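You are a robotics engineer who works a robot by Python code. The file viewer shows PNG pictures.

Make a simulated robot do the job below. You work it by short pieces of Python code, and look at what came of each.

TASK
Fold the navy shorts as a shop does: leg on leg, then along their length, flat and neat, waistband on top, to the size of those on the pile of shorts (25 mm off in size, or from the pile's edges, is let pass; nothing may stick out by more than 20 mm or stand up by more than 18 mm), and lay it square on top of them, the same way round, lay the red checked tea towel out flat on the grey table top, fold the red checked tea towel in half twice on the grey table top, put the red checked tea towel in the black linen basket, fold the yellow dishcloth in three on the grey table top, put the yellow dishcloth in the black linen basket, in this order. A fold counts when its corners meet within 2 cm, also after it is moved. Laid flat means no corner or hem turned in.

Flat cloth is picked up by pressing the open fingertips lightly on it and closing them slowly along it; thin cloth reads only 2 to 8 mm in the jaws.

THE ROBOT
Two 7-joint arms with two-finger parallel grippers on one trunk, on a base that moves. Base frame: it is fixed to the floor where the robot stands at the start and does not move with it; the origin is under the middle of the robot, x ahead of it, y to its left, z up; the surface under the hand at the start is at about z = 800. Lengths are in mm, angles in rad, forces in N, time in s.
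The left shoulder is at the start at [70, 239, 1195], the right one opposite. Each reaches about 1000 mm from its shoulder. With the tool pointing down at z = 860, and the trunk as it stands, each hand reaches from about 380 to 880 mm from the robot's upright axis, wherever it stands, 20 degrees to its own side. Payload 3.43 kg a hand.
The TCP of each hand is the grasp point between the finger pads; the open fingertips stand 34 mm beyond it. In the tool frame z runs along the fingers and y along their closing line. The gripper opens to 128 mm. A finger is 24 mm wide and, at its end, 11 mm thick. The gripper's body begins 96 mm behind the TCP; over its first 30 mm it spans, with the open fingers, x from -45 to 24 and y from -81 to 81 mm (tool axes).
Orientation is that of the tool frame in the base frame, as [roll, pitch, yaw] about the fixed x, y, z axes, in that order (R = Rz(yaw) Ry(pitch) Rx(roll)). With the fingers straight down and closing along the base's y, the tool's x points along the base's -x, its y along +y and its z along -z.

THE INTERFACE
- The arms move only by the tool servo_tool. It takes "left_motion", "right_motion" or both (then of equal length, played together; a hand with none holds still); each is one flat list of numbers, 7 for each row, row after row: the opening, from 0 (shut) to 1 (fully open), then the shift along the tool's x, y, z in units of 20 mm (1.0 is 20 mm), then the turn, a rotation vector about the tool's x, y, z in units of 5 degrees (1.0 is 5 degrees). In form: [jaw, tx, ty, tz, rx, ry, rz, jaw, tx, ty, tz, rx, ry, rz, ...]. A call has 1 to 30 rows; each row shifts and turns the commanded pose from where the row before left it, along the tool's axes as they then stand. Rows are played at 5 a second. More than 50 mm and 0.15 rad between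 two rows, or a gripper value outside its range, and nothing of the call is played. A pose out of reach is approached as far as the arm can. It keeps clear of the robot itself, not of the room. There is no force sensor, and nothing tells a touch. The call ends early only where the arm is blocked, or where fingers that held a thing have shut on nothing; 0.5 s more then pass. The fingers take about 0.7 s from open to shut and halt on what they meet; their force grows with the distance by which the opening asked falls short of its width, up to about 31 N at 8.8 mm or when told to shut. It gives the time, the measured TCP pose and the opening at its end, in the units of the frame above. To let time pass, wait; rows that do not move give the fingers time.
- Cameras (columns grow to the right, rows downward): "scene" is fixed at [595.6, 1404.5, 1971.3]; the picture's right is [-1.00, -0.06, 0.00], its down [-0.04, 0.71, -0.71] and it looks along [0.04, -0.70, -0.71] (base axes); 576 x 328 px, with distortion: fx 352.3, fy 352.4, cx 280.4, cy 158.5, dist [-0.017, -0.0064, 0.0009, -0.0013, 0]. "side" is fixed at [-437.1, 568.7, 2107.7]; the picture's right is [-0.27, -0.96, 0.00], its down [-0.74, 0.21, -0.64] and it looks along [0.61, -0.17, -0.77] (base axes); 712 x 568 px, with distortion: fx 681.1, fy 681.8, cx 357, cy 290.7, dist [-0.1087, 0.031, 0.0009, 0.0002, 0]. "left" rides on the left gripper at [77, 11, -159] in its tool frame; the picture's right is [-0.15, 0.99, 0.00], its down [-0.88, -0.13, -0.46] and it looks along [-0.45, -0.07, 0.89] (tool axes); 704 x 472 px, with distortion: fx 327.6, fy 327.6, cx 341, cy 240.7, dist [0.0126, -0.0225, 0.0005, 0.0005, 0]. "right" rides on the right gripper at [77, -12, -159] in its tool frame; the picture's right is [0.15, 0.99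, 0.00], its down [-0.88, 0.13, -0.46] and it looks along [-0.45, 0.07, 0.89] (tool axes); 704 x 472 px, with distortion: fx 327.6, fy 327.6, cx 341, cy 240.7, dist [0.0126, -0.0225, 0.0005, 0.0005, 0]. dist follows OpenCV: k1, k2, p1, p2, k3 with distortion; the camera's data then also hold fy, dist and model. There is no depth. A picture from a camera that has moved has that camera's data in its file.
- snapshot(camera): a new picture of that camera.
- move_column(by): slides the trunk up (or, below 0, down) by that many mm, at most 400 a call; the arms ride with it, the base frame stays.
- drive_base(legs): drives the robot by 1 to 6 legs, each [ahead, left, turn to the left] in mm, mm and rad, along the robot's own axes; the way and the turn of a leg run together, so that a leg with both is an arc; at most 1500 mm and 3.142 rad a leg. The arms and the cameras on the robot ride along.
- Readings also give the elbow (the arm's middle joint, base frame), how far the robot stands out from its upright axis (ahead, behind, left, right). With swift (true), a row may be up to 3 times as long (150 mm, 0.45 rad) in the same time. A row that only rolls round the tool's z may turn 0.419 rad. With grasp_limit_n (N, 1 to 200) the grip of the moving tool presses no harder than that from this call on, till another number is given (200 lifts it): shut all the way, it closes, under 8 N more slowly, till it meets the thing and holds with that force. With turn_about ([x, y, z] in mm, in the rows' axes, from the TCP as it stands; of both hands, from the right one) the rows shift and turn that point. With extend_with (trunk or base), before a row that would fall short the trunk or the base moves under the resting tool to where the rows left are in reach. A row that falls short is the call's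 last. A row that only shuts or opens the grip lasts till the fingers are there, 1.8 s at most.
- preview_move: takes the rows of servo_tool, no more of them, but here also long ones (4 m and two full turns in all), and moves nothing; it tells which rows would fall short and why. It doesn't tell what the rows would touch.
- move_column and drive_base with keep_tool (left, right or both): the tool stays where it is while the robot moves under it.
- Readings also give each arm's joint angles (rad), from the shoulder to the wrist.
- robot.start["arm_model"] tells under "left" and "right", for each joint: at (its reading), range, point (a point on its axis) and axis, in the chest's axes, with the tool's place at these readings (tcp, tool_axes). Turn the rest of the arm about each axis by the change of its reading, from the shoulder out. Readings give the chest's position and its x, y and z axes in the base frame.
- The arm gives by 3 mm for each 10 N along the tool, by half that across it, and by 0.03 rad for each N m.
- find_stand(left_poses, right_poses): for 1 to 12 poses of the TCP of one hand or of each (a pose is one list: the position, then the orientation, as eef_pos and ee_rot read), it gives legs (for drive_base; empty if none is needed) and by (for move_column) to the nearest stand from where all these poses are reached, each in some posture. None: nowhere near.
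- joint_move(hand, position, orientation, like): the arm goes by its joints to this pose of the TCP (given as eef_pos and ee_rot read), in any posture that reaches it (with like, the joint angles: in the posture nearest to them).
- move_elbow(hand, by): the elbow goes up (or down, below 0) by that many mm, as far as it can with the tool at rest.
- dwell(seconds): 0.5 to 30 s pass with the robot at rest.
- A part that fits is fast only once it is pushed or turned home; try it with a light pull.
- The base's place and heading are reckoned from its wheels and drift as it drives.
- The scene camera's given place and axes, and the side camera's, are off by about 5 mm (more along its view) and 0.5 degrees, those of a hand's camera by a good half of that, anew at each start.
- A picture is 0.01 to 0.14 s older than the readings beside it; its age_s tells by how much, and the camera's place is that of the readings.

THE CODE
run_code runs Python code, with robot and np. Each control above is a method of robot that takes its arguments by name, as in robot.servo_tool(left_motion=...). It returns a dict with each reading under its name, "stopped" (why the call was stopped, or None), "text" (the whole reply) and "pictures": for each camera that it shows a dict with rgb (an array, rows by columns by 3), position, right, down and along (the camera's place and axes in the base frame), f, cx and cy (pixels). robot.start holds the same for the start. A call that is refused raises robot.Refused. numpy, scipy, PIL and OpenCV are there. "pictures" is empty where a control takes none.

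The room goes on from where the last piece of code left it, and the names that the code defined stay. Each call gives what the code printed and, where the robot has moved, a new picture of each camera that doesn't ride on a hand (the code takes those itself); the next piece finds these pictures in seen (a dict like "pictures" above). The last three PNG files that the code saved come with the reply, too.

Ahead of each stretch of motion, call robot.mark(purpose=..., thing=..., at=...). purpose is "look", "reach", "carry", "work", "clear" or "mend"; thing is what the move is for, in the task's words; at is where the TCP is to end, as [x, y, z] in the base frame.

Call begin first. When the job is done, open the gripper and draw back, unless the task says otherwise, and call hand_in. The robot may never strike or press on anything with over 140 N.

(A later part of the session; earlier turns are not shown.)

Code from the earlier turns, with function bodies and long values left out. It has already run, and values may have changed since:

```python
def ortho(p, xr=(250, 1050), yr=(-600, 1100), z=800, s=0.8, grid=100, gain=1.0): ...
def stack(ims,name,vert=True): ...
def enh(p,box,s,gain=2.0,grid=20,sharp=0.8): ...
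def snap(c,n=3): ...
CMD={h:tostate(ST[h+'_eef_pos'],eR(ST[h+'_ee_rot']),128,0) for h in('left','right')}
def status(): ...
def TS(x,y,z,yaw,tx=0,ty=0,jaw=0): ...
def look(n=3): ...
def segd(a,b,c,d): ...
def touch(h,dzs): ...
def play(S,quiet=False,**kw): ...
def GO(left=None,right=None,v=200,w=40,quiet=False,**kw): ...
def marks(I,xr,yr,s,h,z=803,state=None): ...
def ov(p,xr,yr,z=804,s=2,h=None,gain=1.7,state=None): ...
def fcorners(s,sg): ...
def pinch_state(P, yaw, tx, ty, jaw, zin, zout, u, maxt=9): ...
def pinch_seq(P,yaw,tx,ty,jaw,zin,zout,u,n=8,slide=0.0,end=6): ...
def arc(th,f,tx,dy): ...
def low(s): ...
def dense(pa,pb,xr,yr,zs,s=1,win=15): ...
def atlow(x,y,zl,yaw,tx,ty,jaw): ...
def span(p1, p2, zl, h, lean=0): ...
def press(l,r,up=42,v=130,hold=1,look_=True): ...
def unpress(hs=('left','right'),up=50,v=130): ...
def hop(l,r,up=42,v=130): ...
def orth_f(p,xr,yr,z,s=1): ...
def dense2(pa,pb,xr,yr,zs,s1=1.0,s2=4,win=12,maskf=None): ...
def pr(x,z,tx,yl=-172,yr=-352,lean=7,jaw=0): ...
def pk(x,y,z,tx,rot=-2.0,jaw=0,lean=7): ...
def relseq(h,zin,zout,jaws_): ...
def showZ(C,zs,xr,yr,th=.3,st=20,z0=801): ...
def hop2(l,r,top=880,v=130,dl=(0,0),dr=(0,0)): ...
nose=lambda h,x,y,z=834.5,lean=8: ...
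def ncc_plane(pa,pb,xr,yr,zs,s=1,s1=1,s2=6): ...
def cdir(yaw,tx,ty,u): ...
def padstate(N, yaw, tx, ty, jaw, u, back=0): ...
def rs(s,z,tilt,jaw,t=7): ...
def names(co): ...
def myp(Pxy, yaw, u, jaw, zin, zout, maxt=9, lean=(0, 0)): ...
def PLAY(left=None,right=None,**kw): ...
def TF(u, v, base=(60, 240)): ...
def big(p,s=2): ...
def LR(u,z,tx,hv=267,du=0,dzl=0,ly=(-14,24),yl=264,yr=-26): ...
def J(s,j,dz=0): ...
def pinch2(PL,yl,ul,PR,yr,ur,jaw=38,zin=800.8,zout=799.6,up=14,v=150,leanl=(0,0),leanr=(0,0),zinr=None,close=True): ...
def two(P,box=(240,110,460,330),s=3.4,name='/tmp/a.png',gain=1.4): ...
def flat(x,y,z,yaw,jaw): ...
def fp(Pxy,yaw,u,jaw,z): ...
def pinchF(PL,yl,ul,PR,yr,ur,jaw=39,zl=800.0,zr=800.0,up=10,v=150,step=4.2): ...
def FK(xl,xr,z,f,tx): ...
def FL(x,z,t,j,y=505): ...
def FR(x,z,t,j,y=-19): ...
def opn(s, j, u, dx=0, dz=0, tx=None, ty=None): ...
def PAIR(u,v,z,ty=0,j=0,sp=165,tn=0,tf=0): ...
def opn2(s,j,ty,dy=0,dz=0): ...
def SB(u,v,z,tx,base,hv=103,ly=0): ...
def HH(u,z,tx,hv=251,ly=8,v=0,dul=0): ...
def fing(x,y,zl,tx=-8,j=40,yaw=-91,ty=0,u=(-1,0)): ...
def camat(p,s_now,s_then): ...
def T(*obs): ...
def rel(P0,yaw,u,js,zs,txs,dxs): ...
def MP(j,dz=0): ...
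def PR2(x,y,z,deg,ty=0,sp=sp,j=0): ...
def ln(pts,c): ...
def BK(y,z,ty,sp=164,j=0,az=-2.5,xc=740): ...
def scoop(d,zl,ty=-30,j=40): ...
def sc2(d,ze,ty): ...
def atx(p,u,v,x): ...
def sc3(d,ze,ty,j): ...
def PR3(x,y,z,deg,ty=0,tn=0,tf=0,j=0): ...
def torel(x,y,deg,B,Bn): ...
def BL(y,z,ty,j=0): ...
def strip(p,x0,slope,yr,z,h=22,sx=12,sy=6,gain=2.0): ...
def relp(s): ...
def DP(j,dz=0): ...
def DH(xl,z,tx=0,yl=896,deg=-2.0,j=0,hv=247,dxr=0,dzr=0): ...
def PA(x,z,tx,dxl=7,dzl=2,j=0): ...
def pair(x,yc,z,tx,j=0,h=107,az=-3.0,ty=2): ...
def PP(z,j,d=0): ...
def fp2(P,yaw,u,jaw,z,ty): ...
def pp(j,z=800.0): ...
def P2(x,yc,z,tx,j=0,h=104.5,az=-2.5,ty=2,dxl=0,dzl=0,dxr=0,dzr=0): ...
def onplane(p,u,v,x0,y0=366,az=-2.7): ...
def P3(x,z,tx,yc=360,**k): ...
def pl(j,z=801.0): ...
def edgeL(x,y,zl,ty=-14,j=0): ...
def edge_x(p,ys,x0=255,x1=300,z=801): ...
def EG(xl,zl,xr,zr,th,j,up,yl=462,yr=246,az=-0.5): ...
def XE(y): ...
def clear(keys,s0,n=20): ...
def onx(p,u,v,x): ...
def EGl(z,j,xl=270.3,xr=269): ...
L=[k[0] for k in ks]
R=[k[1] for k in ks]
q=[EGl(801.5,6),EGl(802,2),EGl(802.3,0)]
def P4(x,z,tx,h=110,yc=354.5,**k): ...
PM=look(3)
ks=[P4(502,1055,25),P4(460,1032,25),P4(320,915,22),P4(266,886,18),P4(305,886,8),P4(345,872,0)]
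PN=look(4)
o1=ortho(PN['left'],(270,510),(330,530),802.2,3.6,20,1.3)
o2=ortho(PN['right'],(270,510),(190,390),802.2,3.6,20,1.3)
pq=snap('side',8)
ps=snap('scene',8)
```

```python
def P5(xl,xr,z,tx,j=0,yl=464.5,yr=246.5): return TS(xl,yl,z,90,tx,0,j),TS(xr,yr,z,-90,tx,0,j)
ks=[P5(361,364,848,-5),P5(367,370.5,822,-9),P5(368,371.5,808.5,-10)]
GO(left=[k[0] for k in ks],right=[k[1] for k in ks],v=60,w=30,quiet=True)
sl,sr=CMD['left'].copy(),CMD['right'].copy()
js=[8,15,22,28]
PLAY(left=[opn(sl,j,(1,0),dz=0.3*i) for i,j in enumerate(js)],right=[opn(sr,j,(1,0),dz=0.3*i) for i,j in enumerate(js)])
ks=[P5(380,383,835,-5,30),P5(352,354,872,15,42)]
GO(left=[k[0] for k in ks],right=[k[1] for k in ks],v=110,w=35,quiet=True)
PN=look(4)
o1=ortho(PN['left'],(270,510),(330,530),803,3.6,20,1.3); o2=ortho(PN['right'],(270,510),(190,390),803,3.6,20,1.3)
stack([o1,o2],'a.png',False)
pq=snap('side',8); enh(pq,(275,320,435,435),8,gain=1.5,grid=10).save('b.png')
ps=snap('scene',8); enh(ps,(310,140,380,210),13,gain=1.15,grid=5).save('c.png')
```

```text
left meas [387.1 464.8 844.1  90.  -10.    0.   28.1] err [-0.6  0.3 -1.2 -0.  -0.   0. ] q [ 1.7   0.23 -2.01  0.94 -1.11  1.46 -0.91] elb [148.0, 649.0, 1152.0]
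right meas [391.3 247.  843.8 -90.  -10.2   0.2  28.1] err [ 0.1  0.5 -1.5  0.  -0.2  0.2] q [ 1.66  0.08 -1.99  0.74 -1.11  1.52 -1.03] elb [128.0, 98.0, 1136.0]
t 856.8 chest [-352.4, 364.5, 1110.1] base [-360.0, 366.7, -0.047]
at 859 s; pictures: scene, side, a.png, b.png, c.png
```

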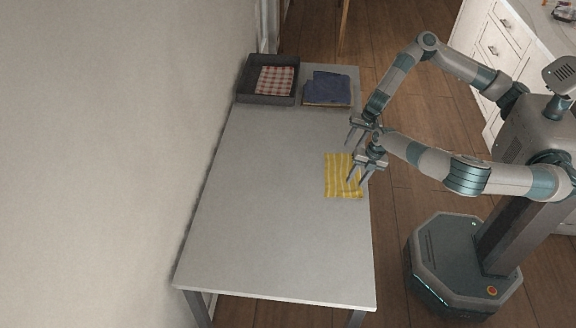

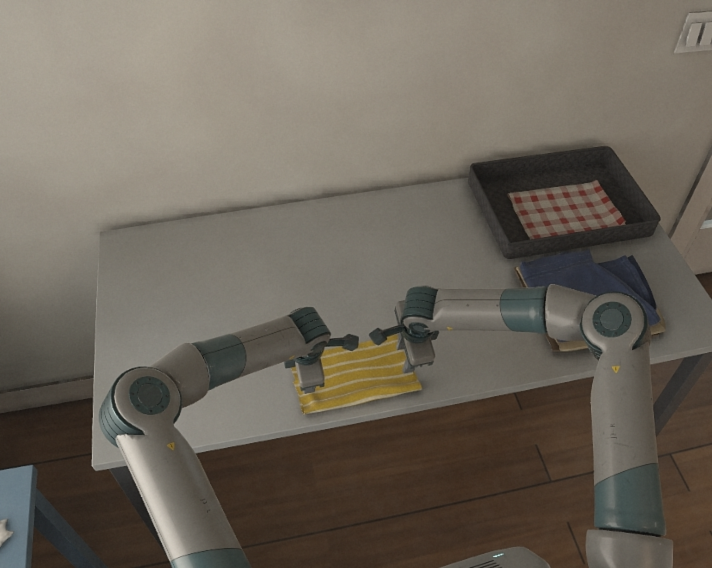

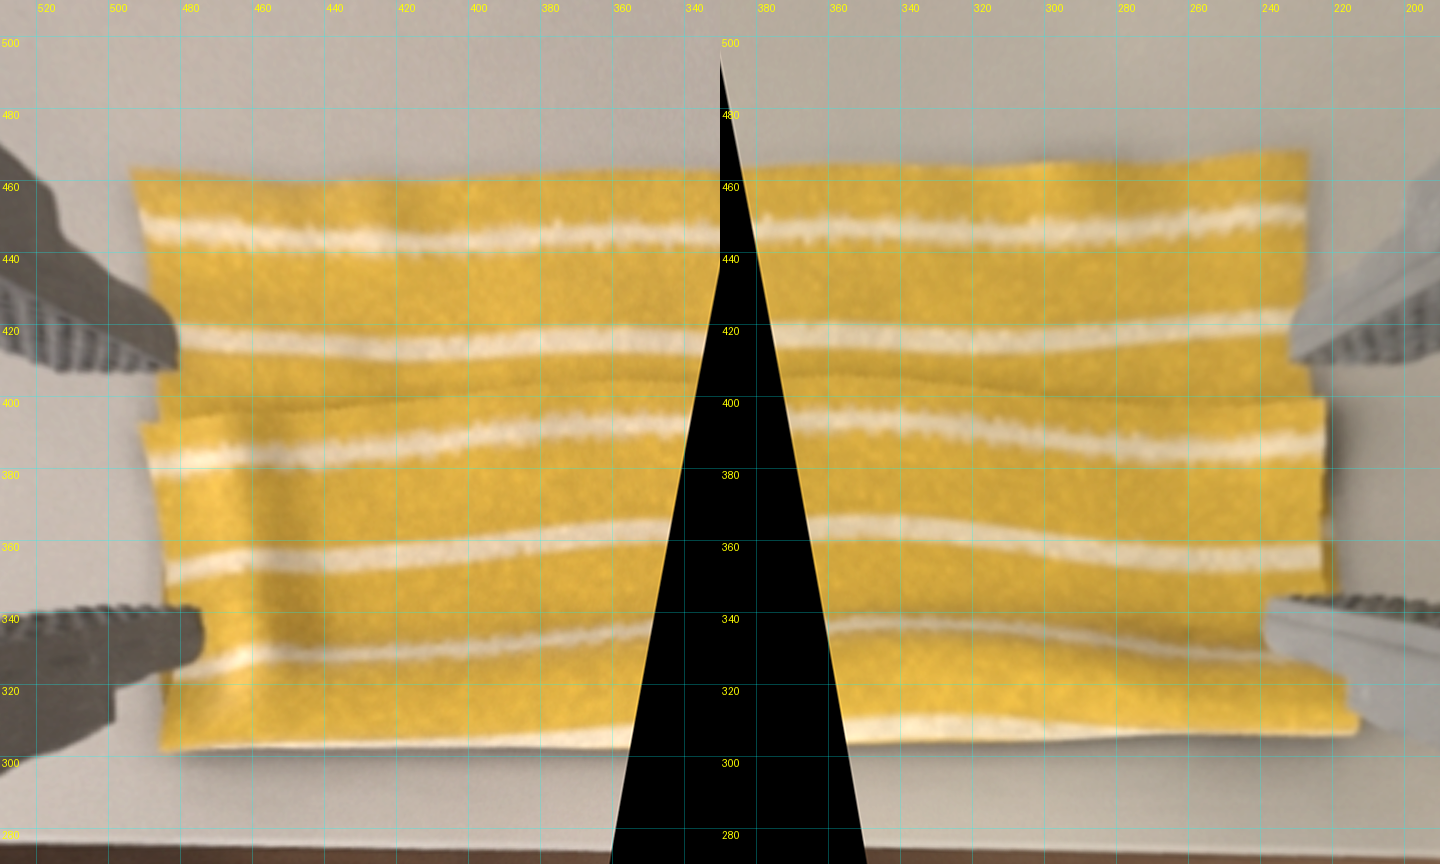

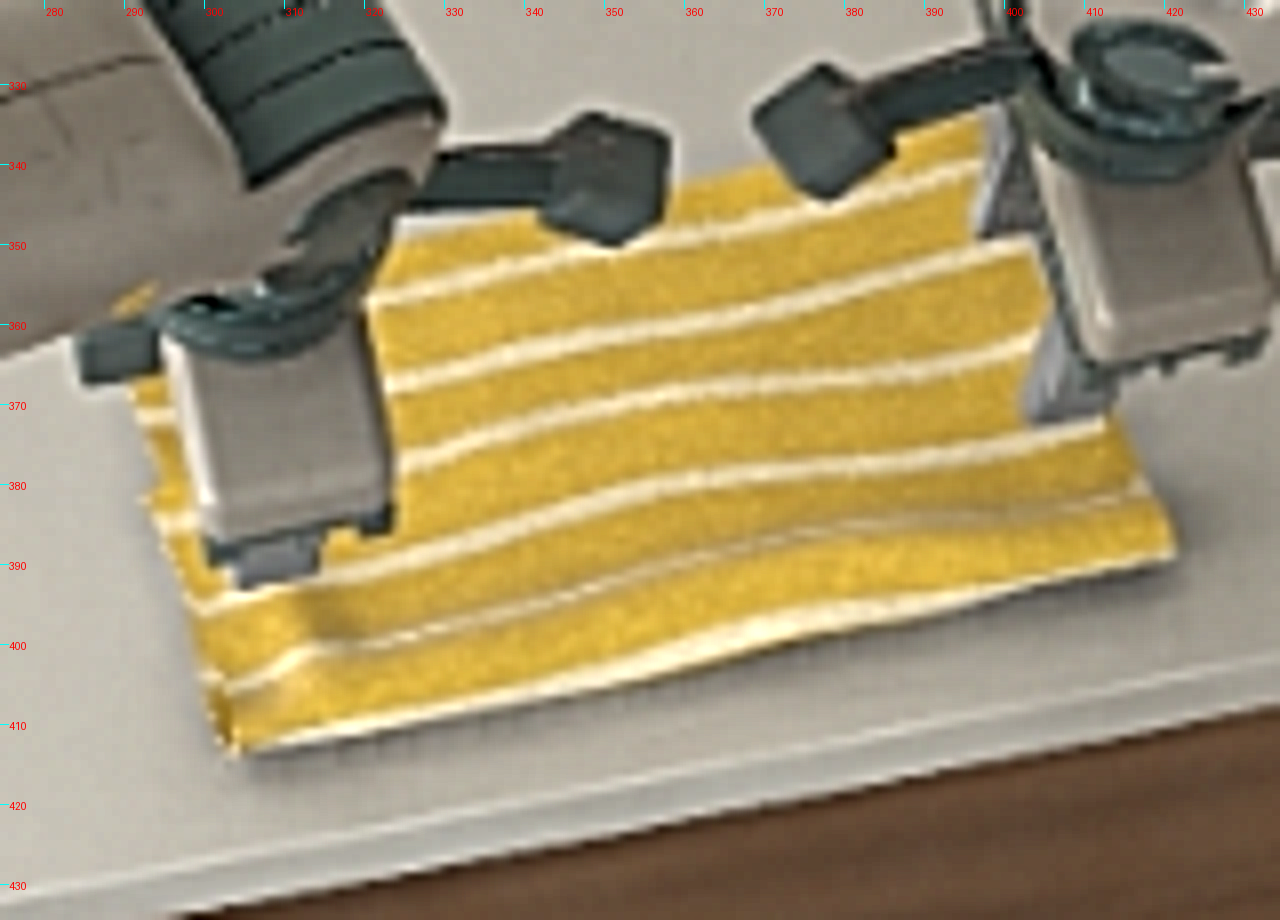

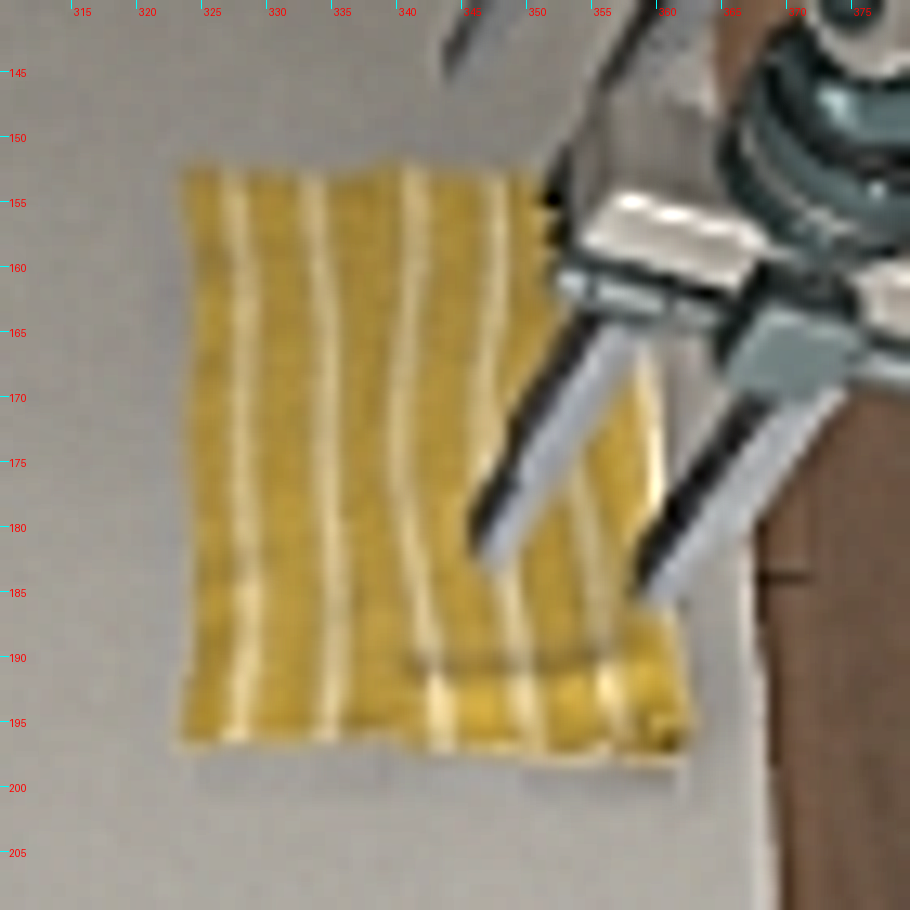

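```python
robot.mark(purpose='work',thing='yellow dishcloth',at=[385,463,835])
def RP(j,z,jr=None,tx=-1.0):
    a=padstate((403,464,z),90,tx,0,j,(-1,0)); b=padstate((409,249,z),-90,tx,0,j if jr is None else jr,(-1,0)); return a,b
ks=[RP(24,825),RP(22,812)]
GO(left=[k[0] for k in ks],right=[k[1] for k in ks],v=110,w=35,quiet=True)
k=RP(22,800.4); GO(left=[k[0]],right=[k[1]],v=35)
q=[RP(22+d,800.4,22+d*1.12) for d in (4,8,12,15.5)]
PLAY(left=[k[0] for k in q],right=[k[1] for k in q])
k=RP(40,822,42); GO(left=[k[0]],right=[k[1]],v=70,quiet=True)
PN=look(4)
o1=ortho(PN['left'],(270,510),(330,530),803,3.6,20,1.3); o2=ortho(PN['right'],(270,510),(190,390),803,3.6,20,1.3)
stack([o1,o2],'a.png',False)
pq=snap('side',8); enh(pq,(275,320,435,435),8,gain=1.5,grid=10).save('b.png')
ps=snap('scene',8); enh(ps,(310,140,380,210),13,gain=1.15,grid=5).save('c.png')
```

```text
left meas [392.8 464.4 836.8  90.   -1.   -0.1  23. ] err [ 0.2  0.4  2.2 -0.  -0.  -0.1] q [ 1.74  0.29 -2.05  1.12 -1.21  1.28 -0.78] elb [142.0, 674.0, 1166.0]
right meas [399.1 249.3 836.3 -90.1  -1.   -0.2  23. ] err [ 0.5  0.3  1.7 -0.1 -0.  -0.2] q [ 1.71  0.14 -2.03  0.95 -1.19  1.31 -0.89] elb [124.0, 69.0, 1153.0]
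t 861.8 chest [-353.8, 364.5, 1109.2] base [-360.0, 366.7, -0.047]
left meas [385.3 464.  836.8  89.9  -0.9   0.2  36.7] err [ 0.5  0.   2.1 -0.1  0.1  0.2] q [ 1.75  0.3  -2.05  1.17 -1.22  1.26 -0.75] elb [141.0, 679.0, 1170.0]
right meas [390.2 249.6 836.2 -90.2  -0.8   0.   38.9] err [ 0.3  0.6  1.5 -0.2  0.2  0. ] q [ 1.73  0.16 -2.06  1.02 -1.18  1.28 -0.86] elb [122.0, 60.0, 1162.0]
t 863.1 chest [-353.5, 364.4, 1109.3] base [-360.0, 366.7, -0.047]
at 864 s; pictures: scene, side, a.png, b.png, c.png
```

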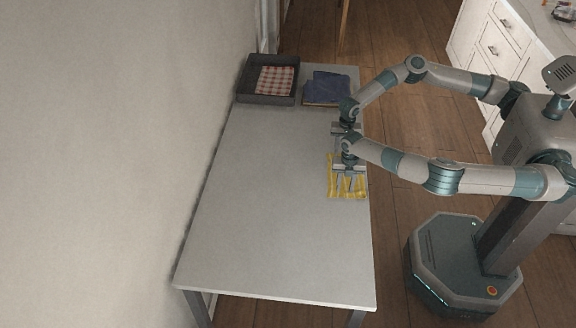

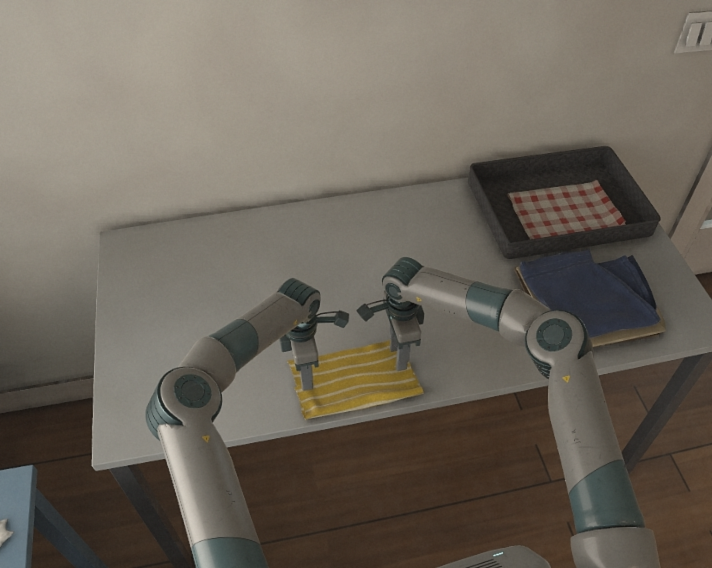

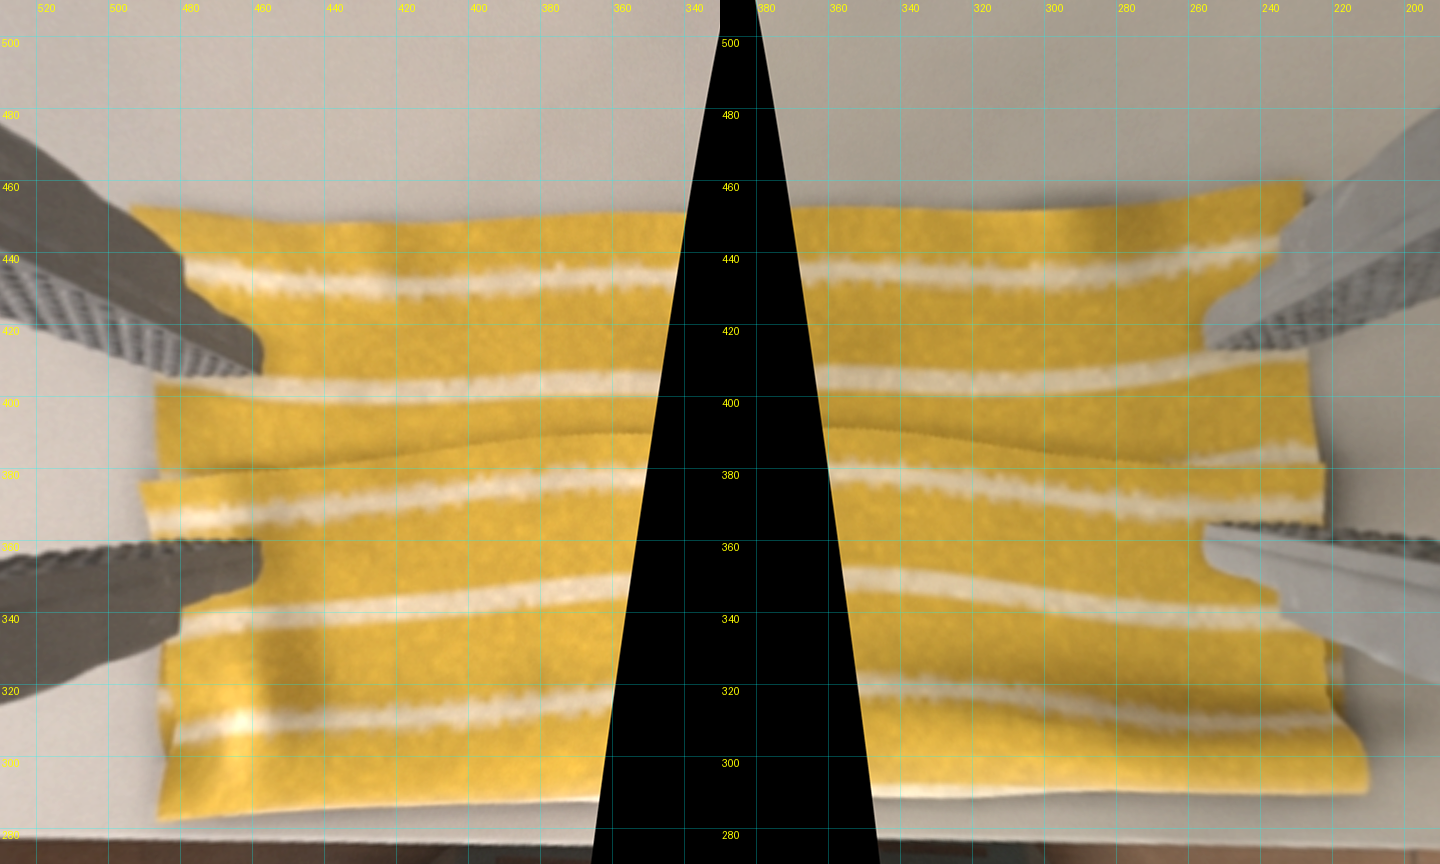

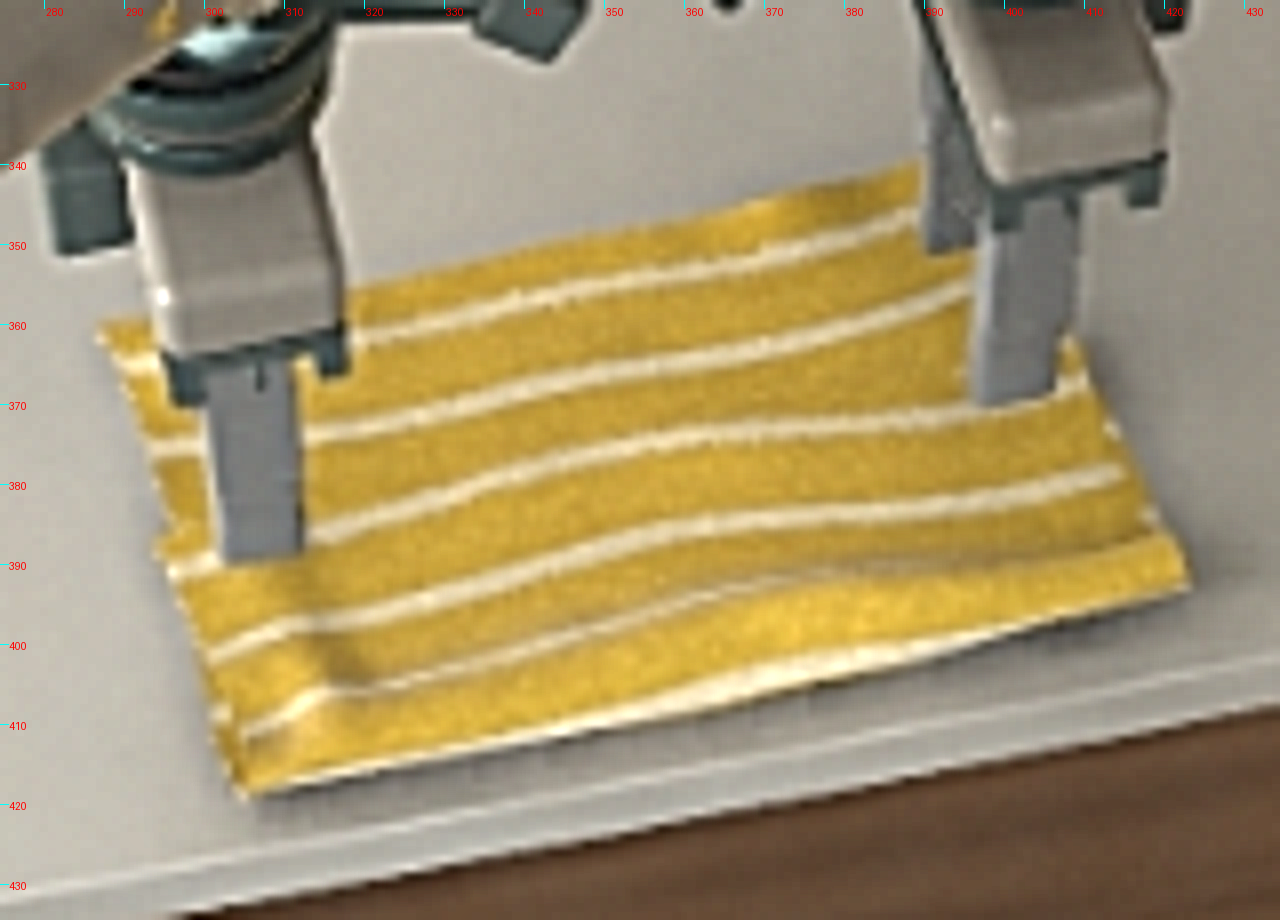

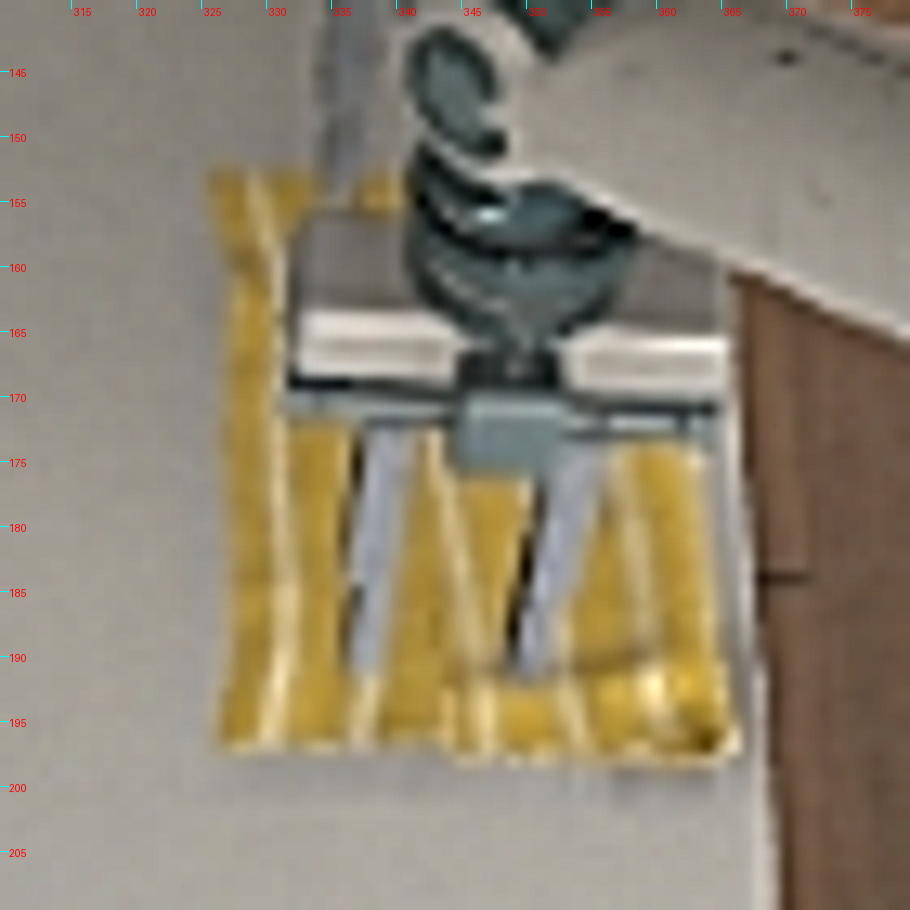

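```python
def RP(j,z,jr=None,tx=-2.6):
    a=padstate((388,464,z),90,tx,0,j,(-1,0)); b=padstate((393,249,z),-90,tx,0,j if jr is None else jr,(-1,0)); return a,b
k=RP(25,811); GO(left=[k[0]],right=[k[1]],v=60,w=35,quiet=True)
k=RP(25,799.6); GO(left=[k[0]],right=[k[1]],v=35)
q=[RP(25+d,799.6,25+d*0.9) for d in (4,8,11.5)]
PLAY(left=[k[0] for k in q],right=[k[1] for k in q])
k=RP(40,830,40); GO(left=[k[0]],right=[k[1]],v=70,quiet=True)
PN=look(4)
o1=ortho(PN['left'],(250,490),(330,530),803,3.6,20,1.3); o2=ortho(PN['right'],(250,490),(190,390),803,3.6,20,1.3)
stack([o1,o2],'a.png',False)
pq=snap('side',8); enh(pq,(275,320,435,435),8,gain=1.5,grid=10).save('b.png')
ps=snap('scene',8); enh(ps,(310,140,380,210),13,gain=1.15,grid=5).save('c.png')
```

```text
left meas [376.9 464.  837.1  89.9  -2.4   0.   25.2] err [-0.2  0.   3.  -0.1  0.2  0. ] q [ 1.75  0.3  -2.06  1.18 -1.2   1.28 -0.76] elb [140.0, 680.0, 1172.0]
right meas [381.6 249.7 836.5 -90.1  -2.4  -0.2  25.6] err [-0.5  0.7  2.4 -0.1  0.2 -0.2] q [ 1.72  0.17 -2.05  1.02 -1.17  1.31 -0.86] elb [122.0, 59.0, 1162.0]
t 866.4 chest [-354.1, 364.4, 1110.9] base [-360.0, 366.7, -0.047]
left meas [372.2 463.9 837.1  90.   -2.    0.   36.4] err [ 0.9 -0.1  2.7 -0.   0.6  0. ] q [ 1.76  0.31 -2.06  1.21 -1.21  1.26 -0.73] elb [139.0, 684.0, 1175.0]
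right meas [377.8 249.7 836.5 -90.2  -2.1  -0.2  35.3] err [ 0.9  0.7  2.1 -0.2  0.5 -0.2] q [ 1.73  0.18 -2.05  1.06 -1.18  1.29 -0.84] elb [121.0, 55.0, 1165.0]
t 867.4 chest [-354.0, 364.4, 1110.7] base [-359.9, 366.7, -0.047]
at 869 s; pictures: scene, side, a.png, b.png, c.png
```

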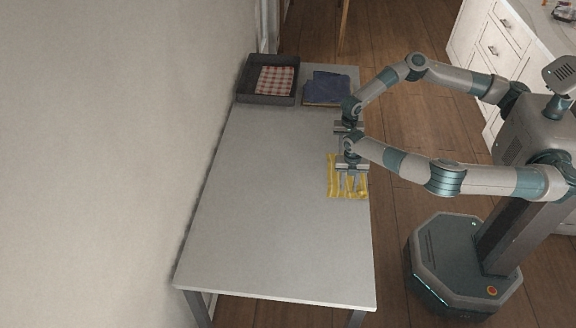

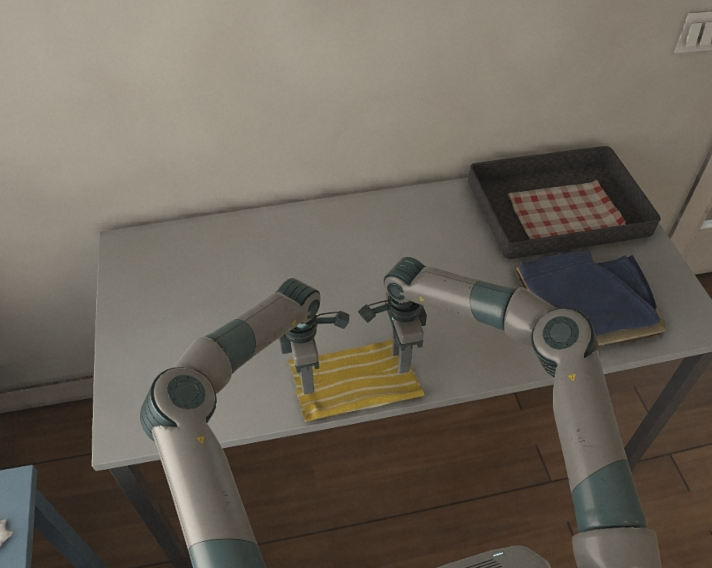

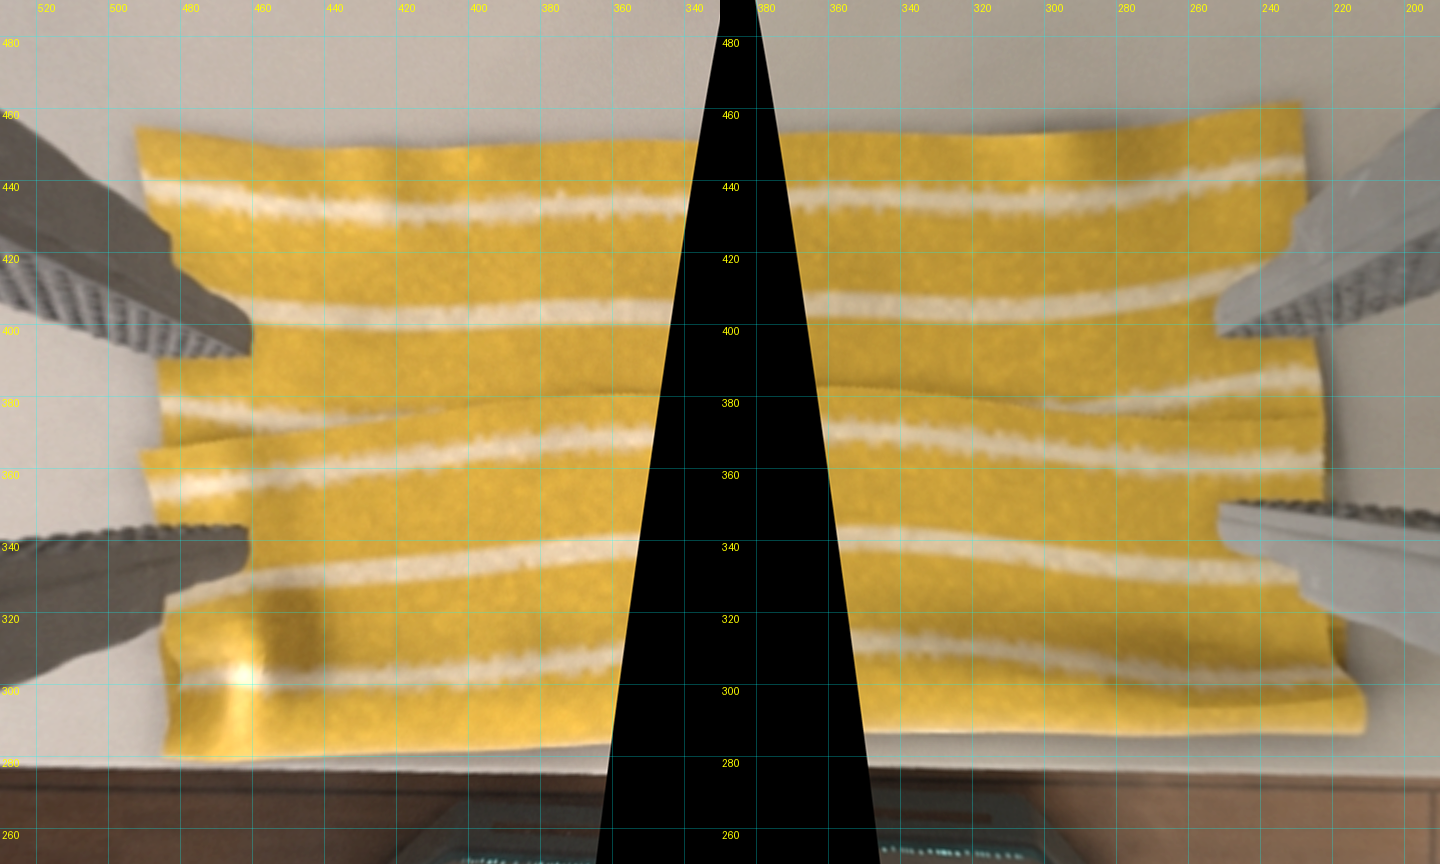

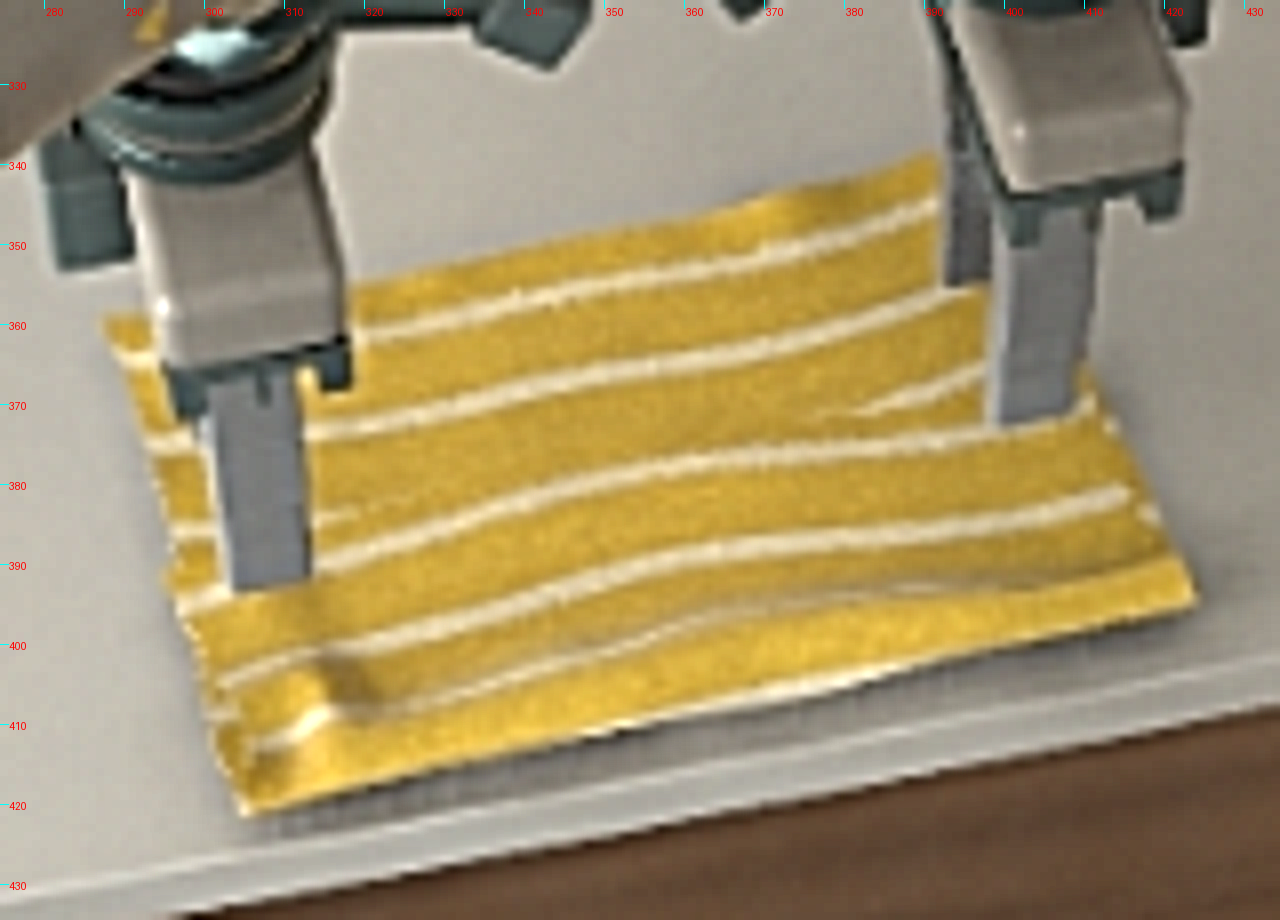

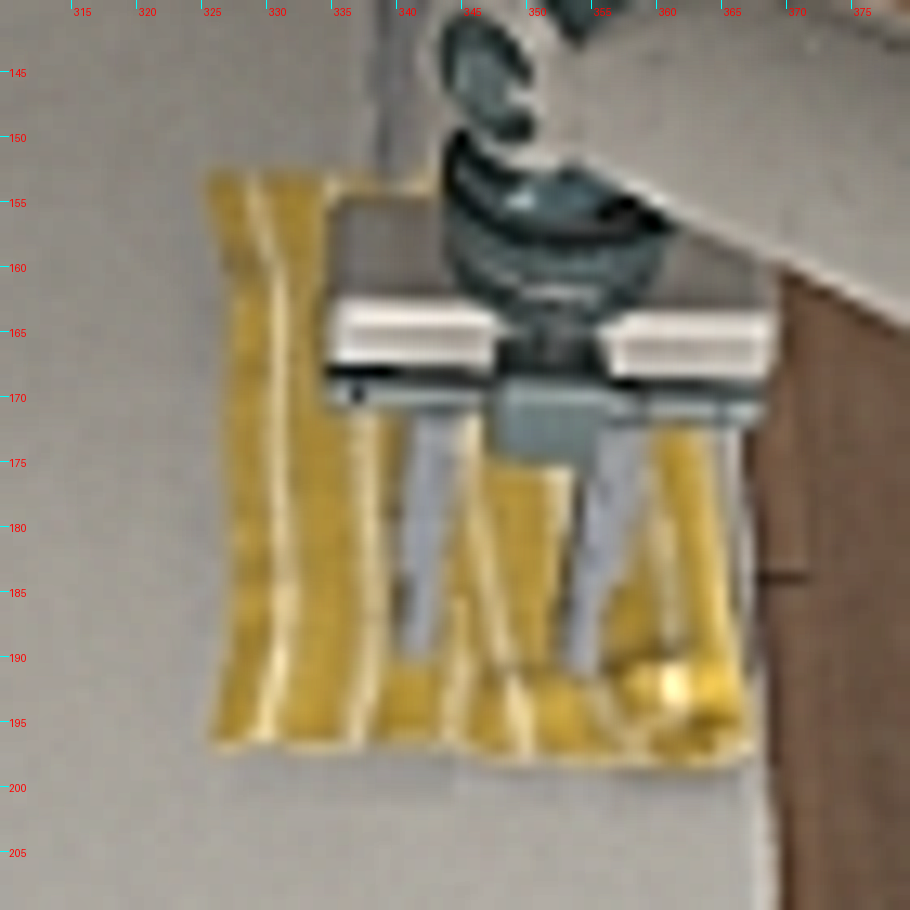

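```python
robot.mark(purpose='reach',thing='yellow dishcloth',at=[245,462,820])
k2=EG(318,885,322,885,36,52,1,yl=462,yr=244); k3=EG(305,838,308,838,58,78,1,yl=462,yr=243)
L=[k2[0],k3[0]]; R=[k2[1],k3[1]]
print(clear(L,CMD['left']),clear(R,CMD['right']))
GO(left=L,right=R,v=140,w=40,quiet=True)
PM=look(5)
two(PM,box=(220,90,460,320),s=3.2,name='a.png')
pq=snap('side',10); enh(pq,(280,370,350,435),14,gain=1.5,grid=10).save('b.png')
ps=snap('scene',10); enh(ps,(320,170,380,210),18,gain=1.15,grid=5).save('c.png')
```

```text
9.3 4.2
at 872 s; pictures: scene, side, a.png, b.png, c.png
```

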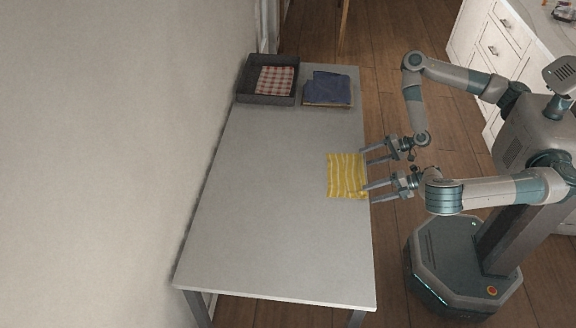

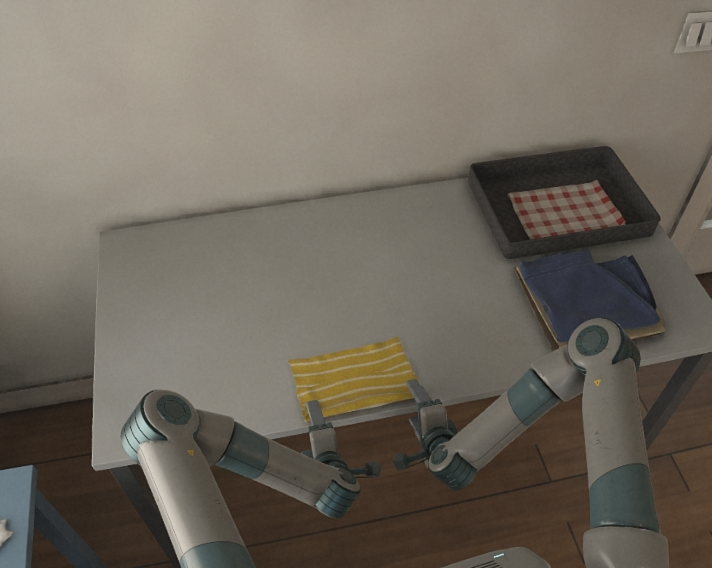

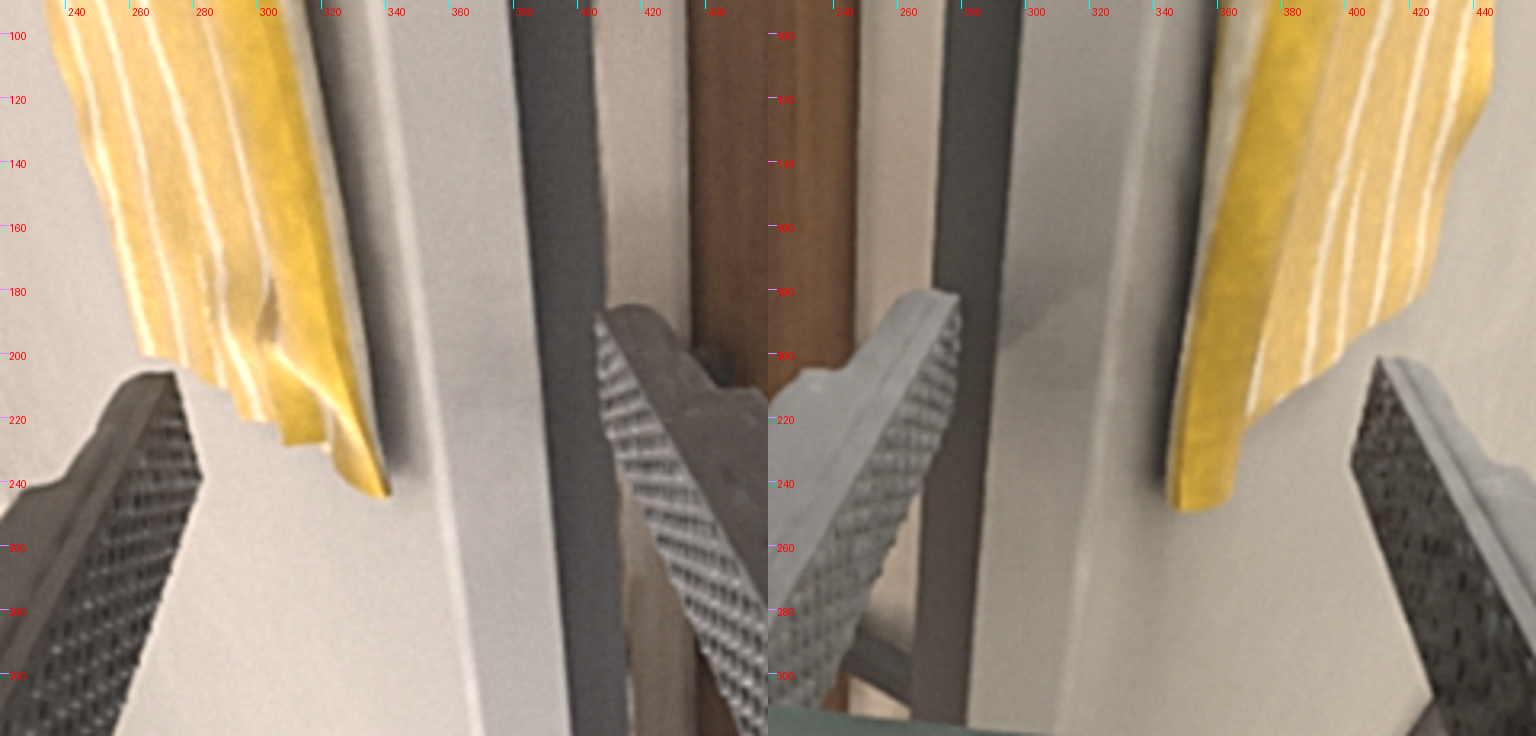

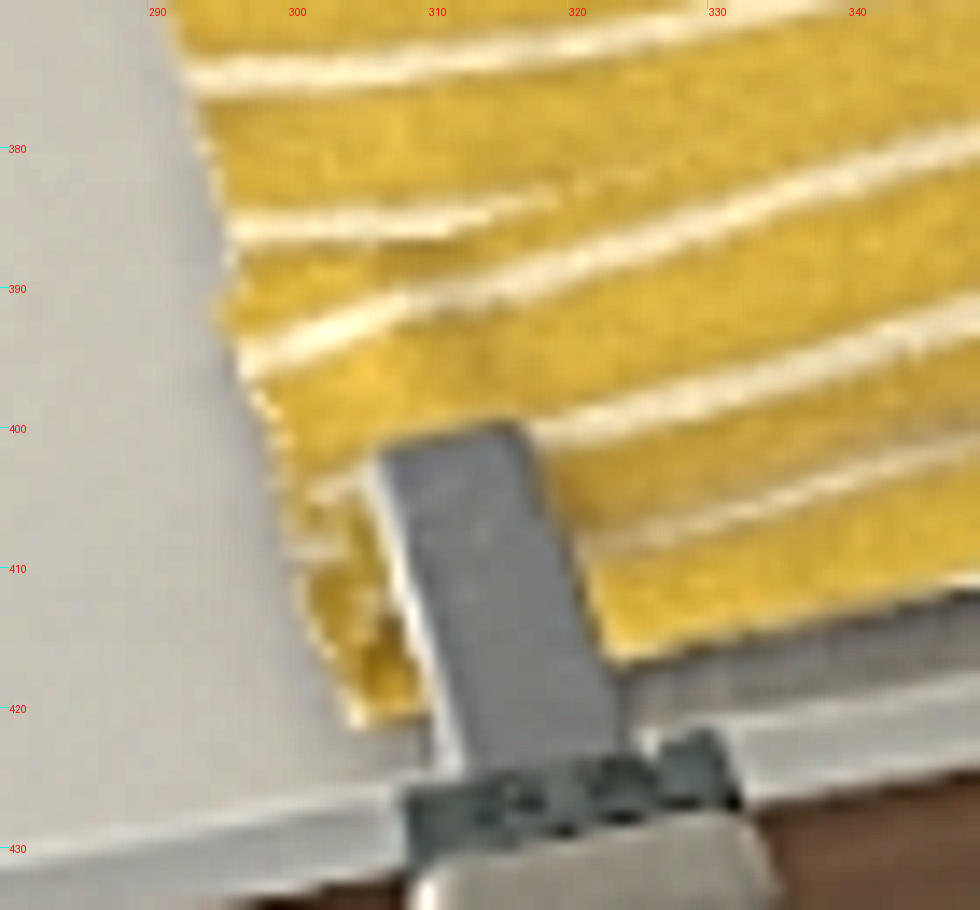

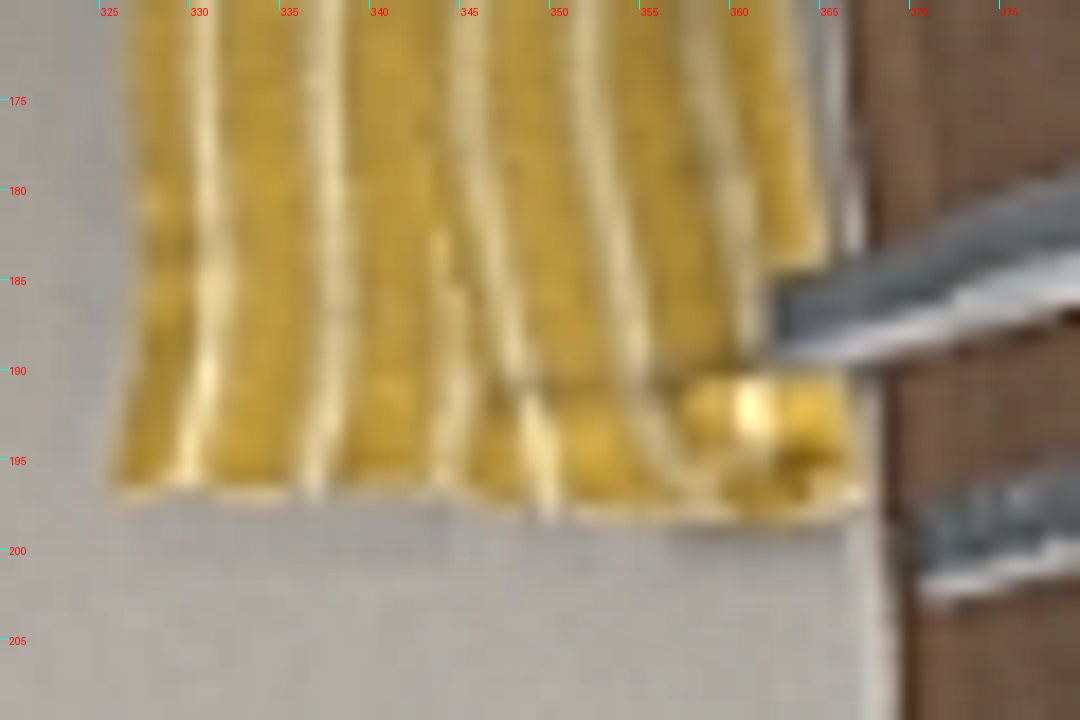

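```python
ks=[EG(305,815,309,815,58,80,1,yl=462,yr=243),EG(305,799.5,309,800.5,58,80,1,yl=467,yr=243),EG(280,799.5,278,800.5,58,74,1,yl=467,yr=243)]
L=[k[0] for k in ks]; R=[k[1] for k in ks]
print(clear([L[0]],CMD['left']),clear([R[0]],CMD['right']))
GO(left=L,right=R,v=35,quiet=True)
PM=look(4)
two(PM,box=(220,100,460,320),s=3.2,name='a.png')
pq=snap('side',8); enh(pq,(280,345,440,450),8,gain=1.5,grid=10).save('b.png')
ps=snap('scene',8); enh(ps,(325,140,395,210),13,gain=1.15,grid=5).save('c.png')
status()
```

```text
12.8 8.1
left meas [233.4 467.6 788.   89.4  59.1  -0.2  75.2] err [ 1.8  0.3  1.9 -0.1  1.1 -0.2] q [ 1.75  0.24 -2.53  2.28 -2.88  1.58  0.97] elb [145.0, 664.0, 1161.0]
right meas [230.3 244.5 788.  -90.3  58.4  -0.2  75.6] err [ 0.7  1.2  0.9  0.2  0.4 -0.2] q [ 1.8   0.14 -2.56  2.24 -2.87  1.49  1.02] elb [120.0, 61.0, 1181.0]
t 874.4 chest [-354.8, 364.3, 1111.0] base [-360.0, 366.7, -0.047]
at 874 s; pictures: scene, side, a.png, b.png, c.png
```

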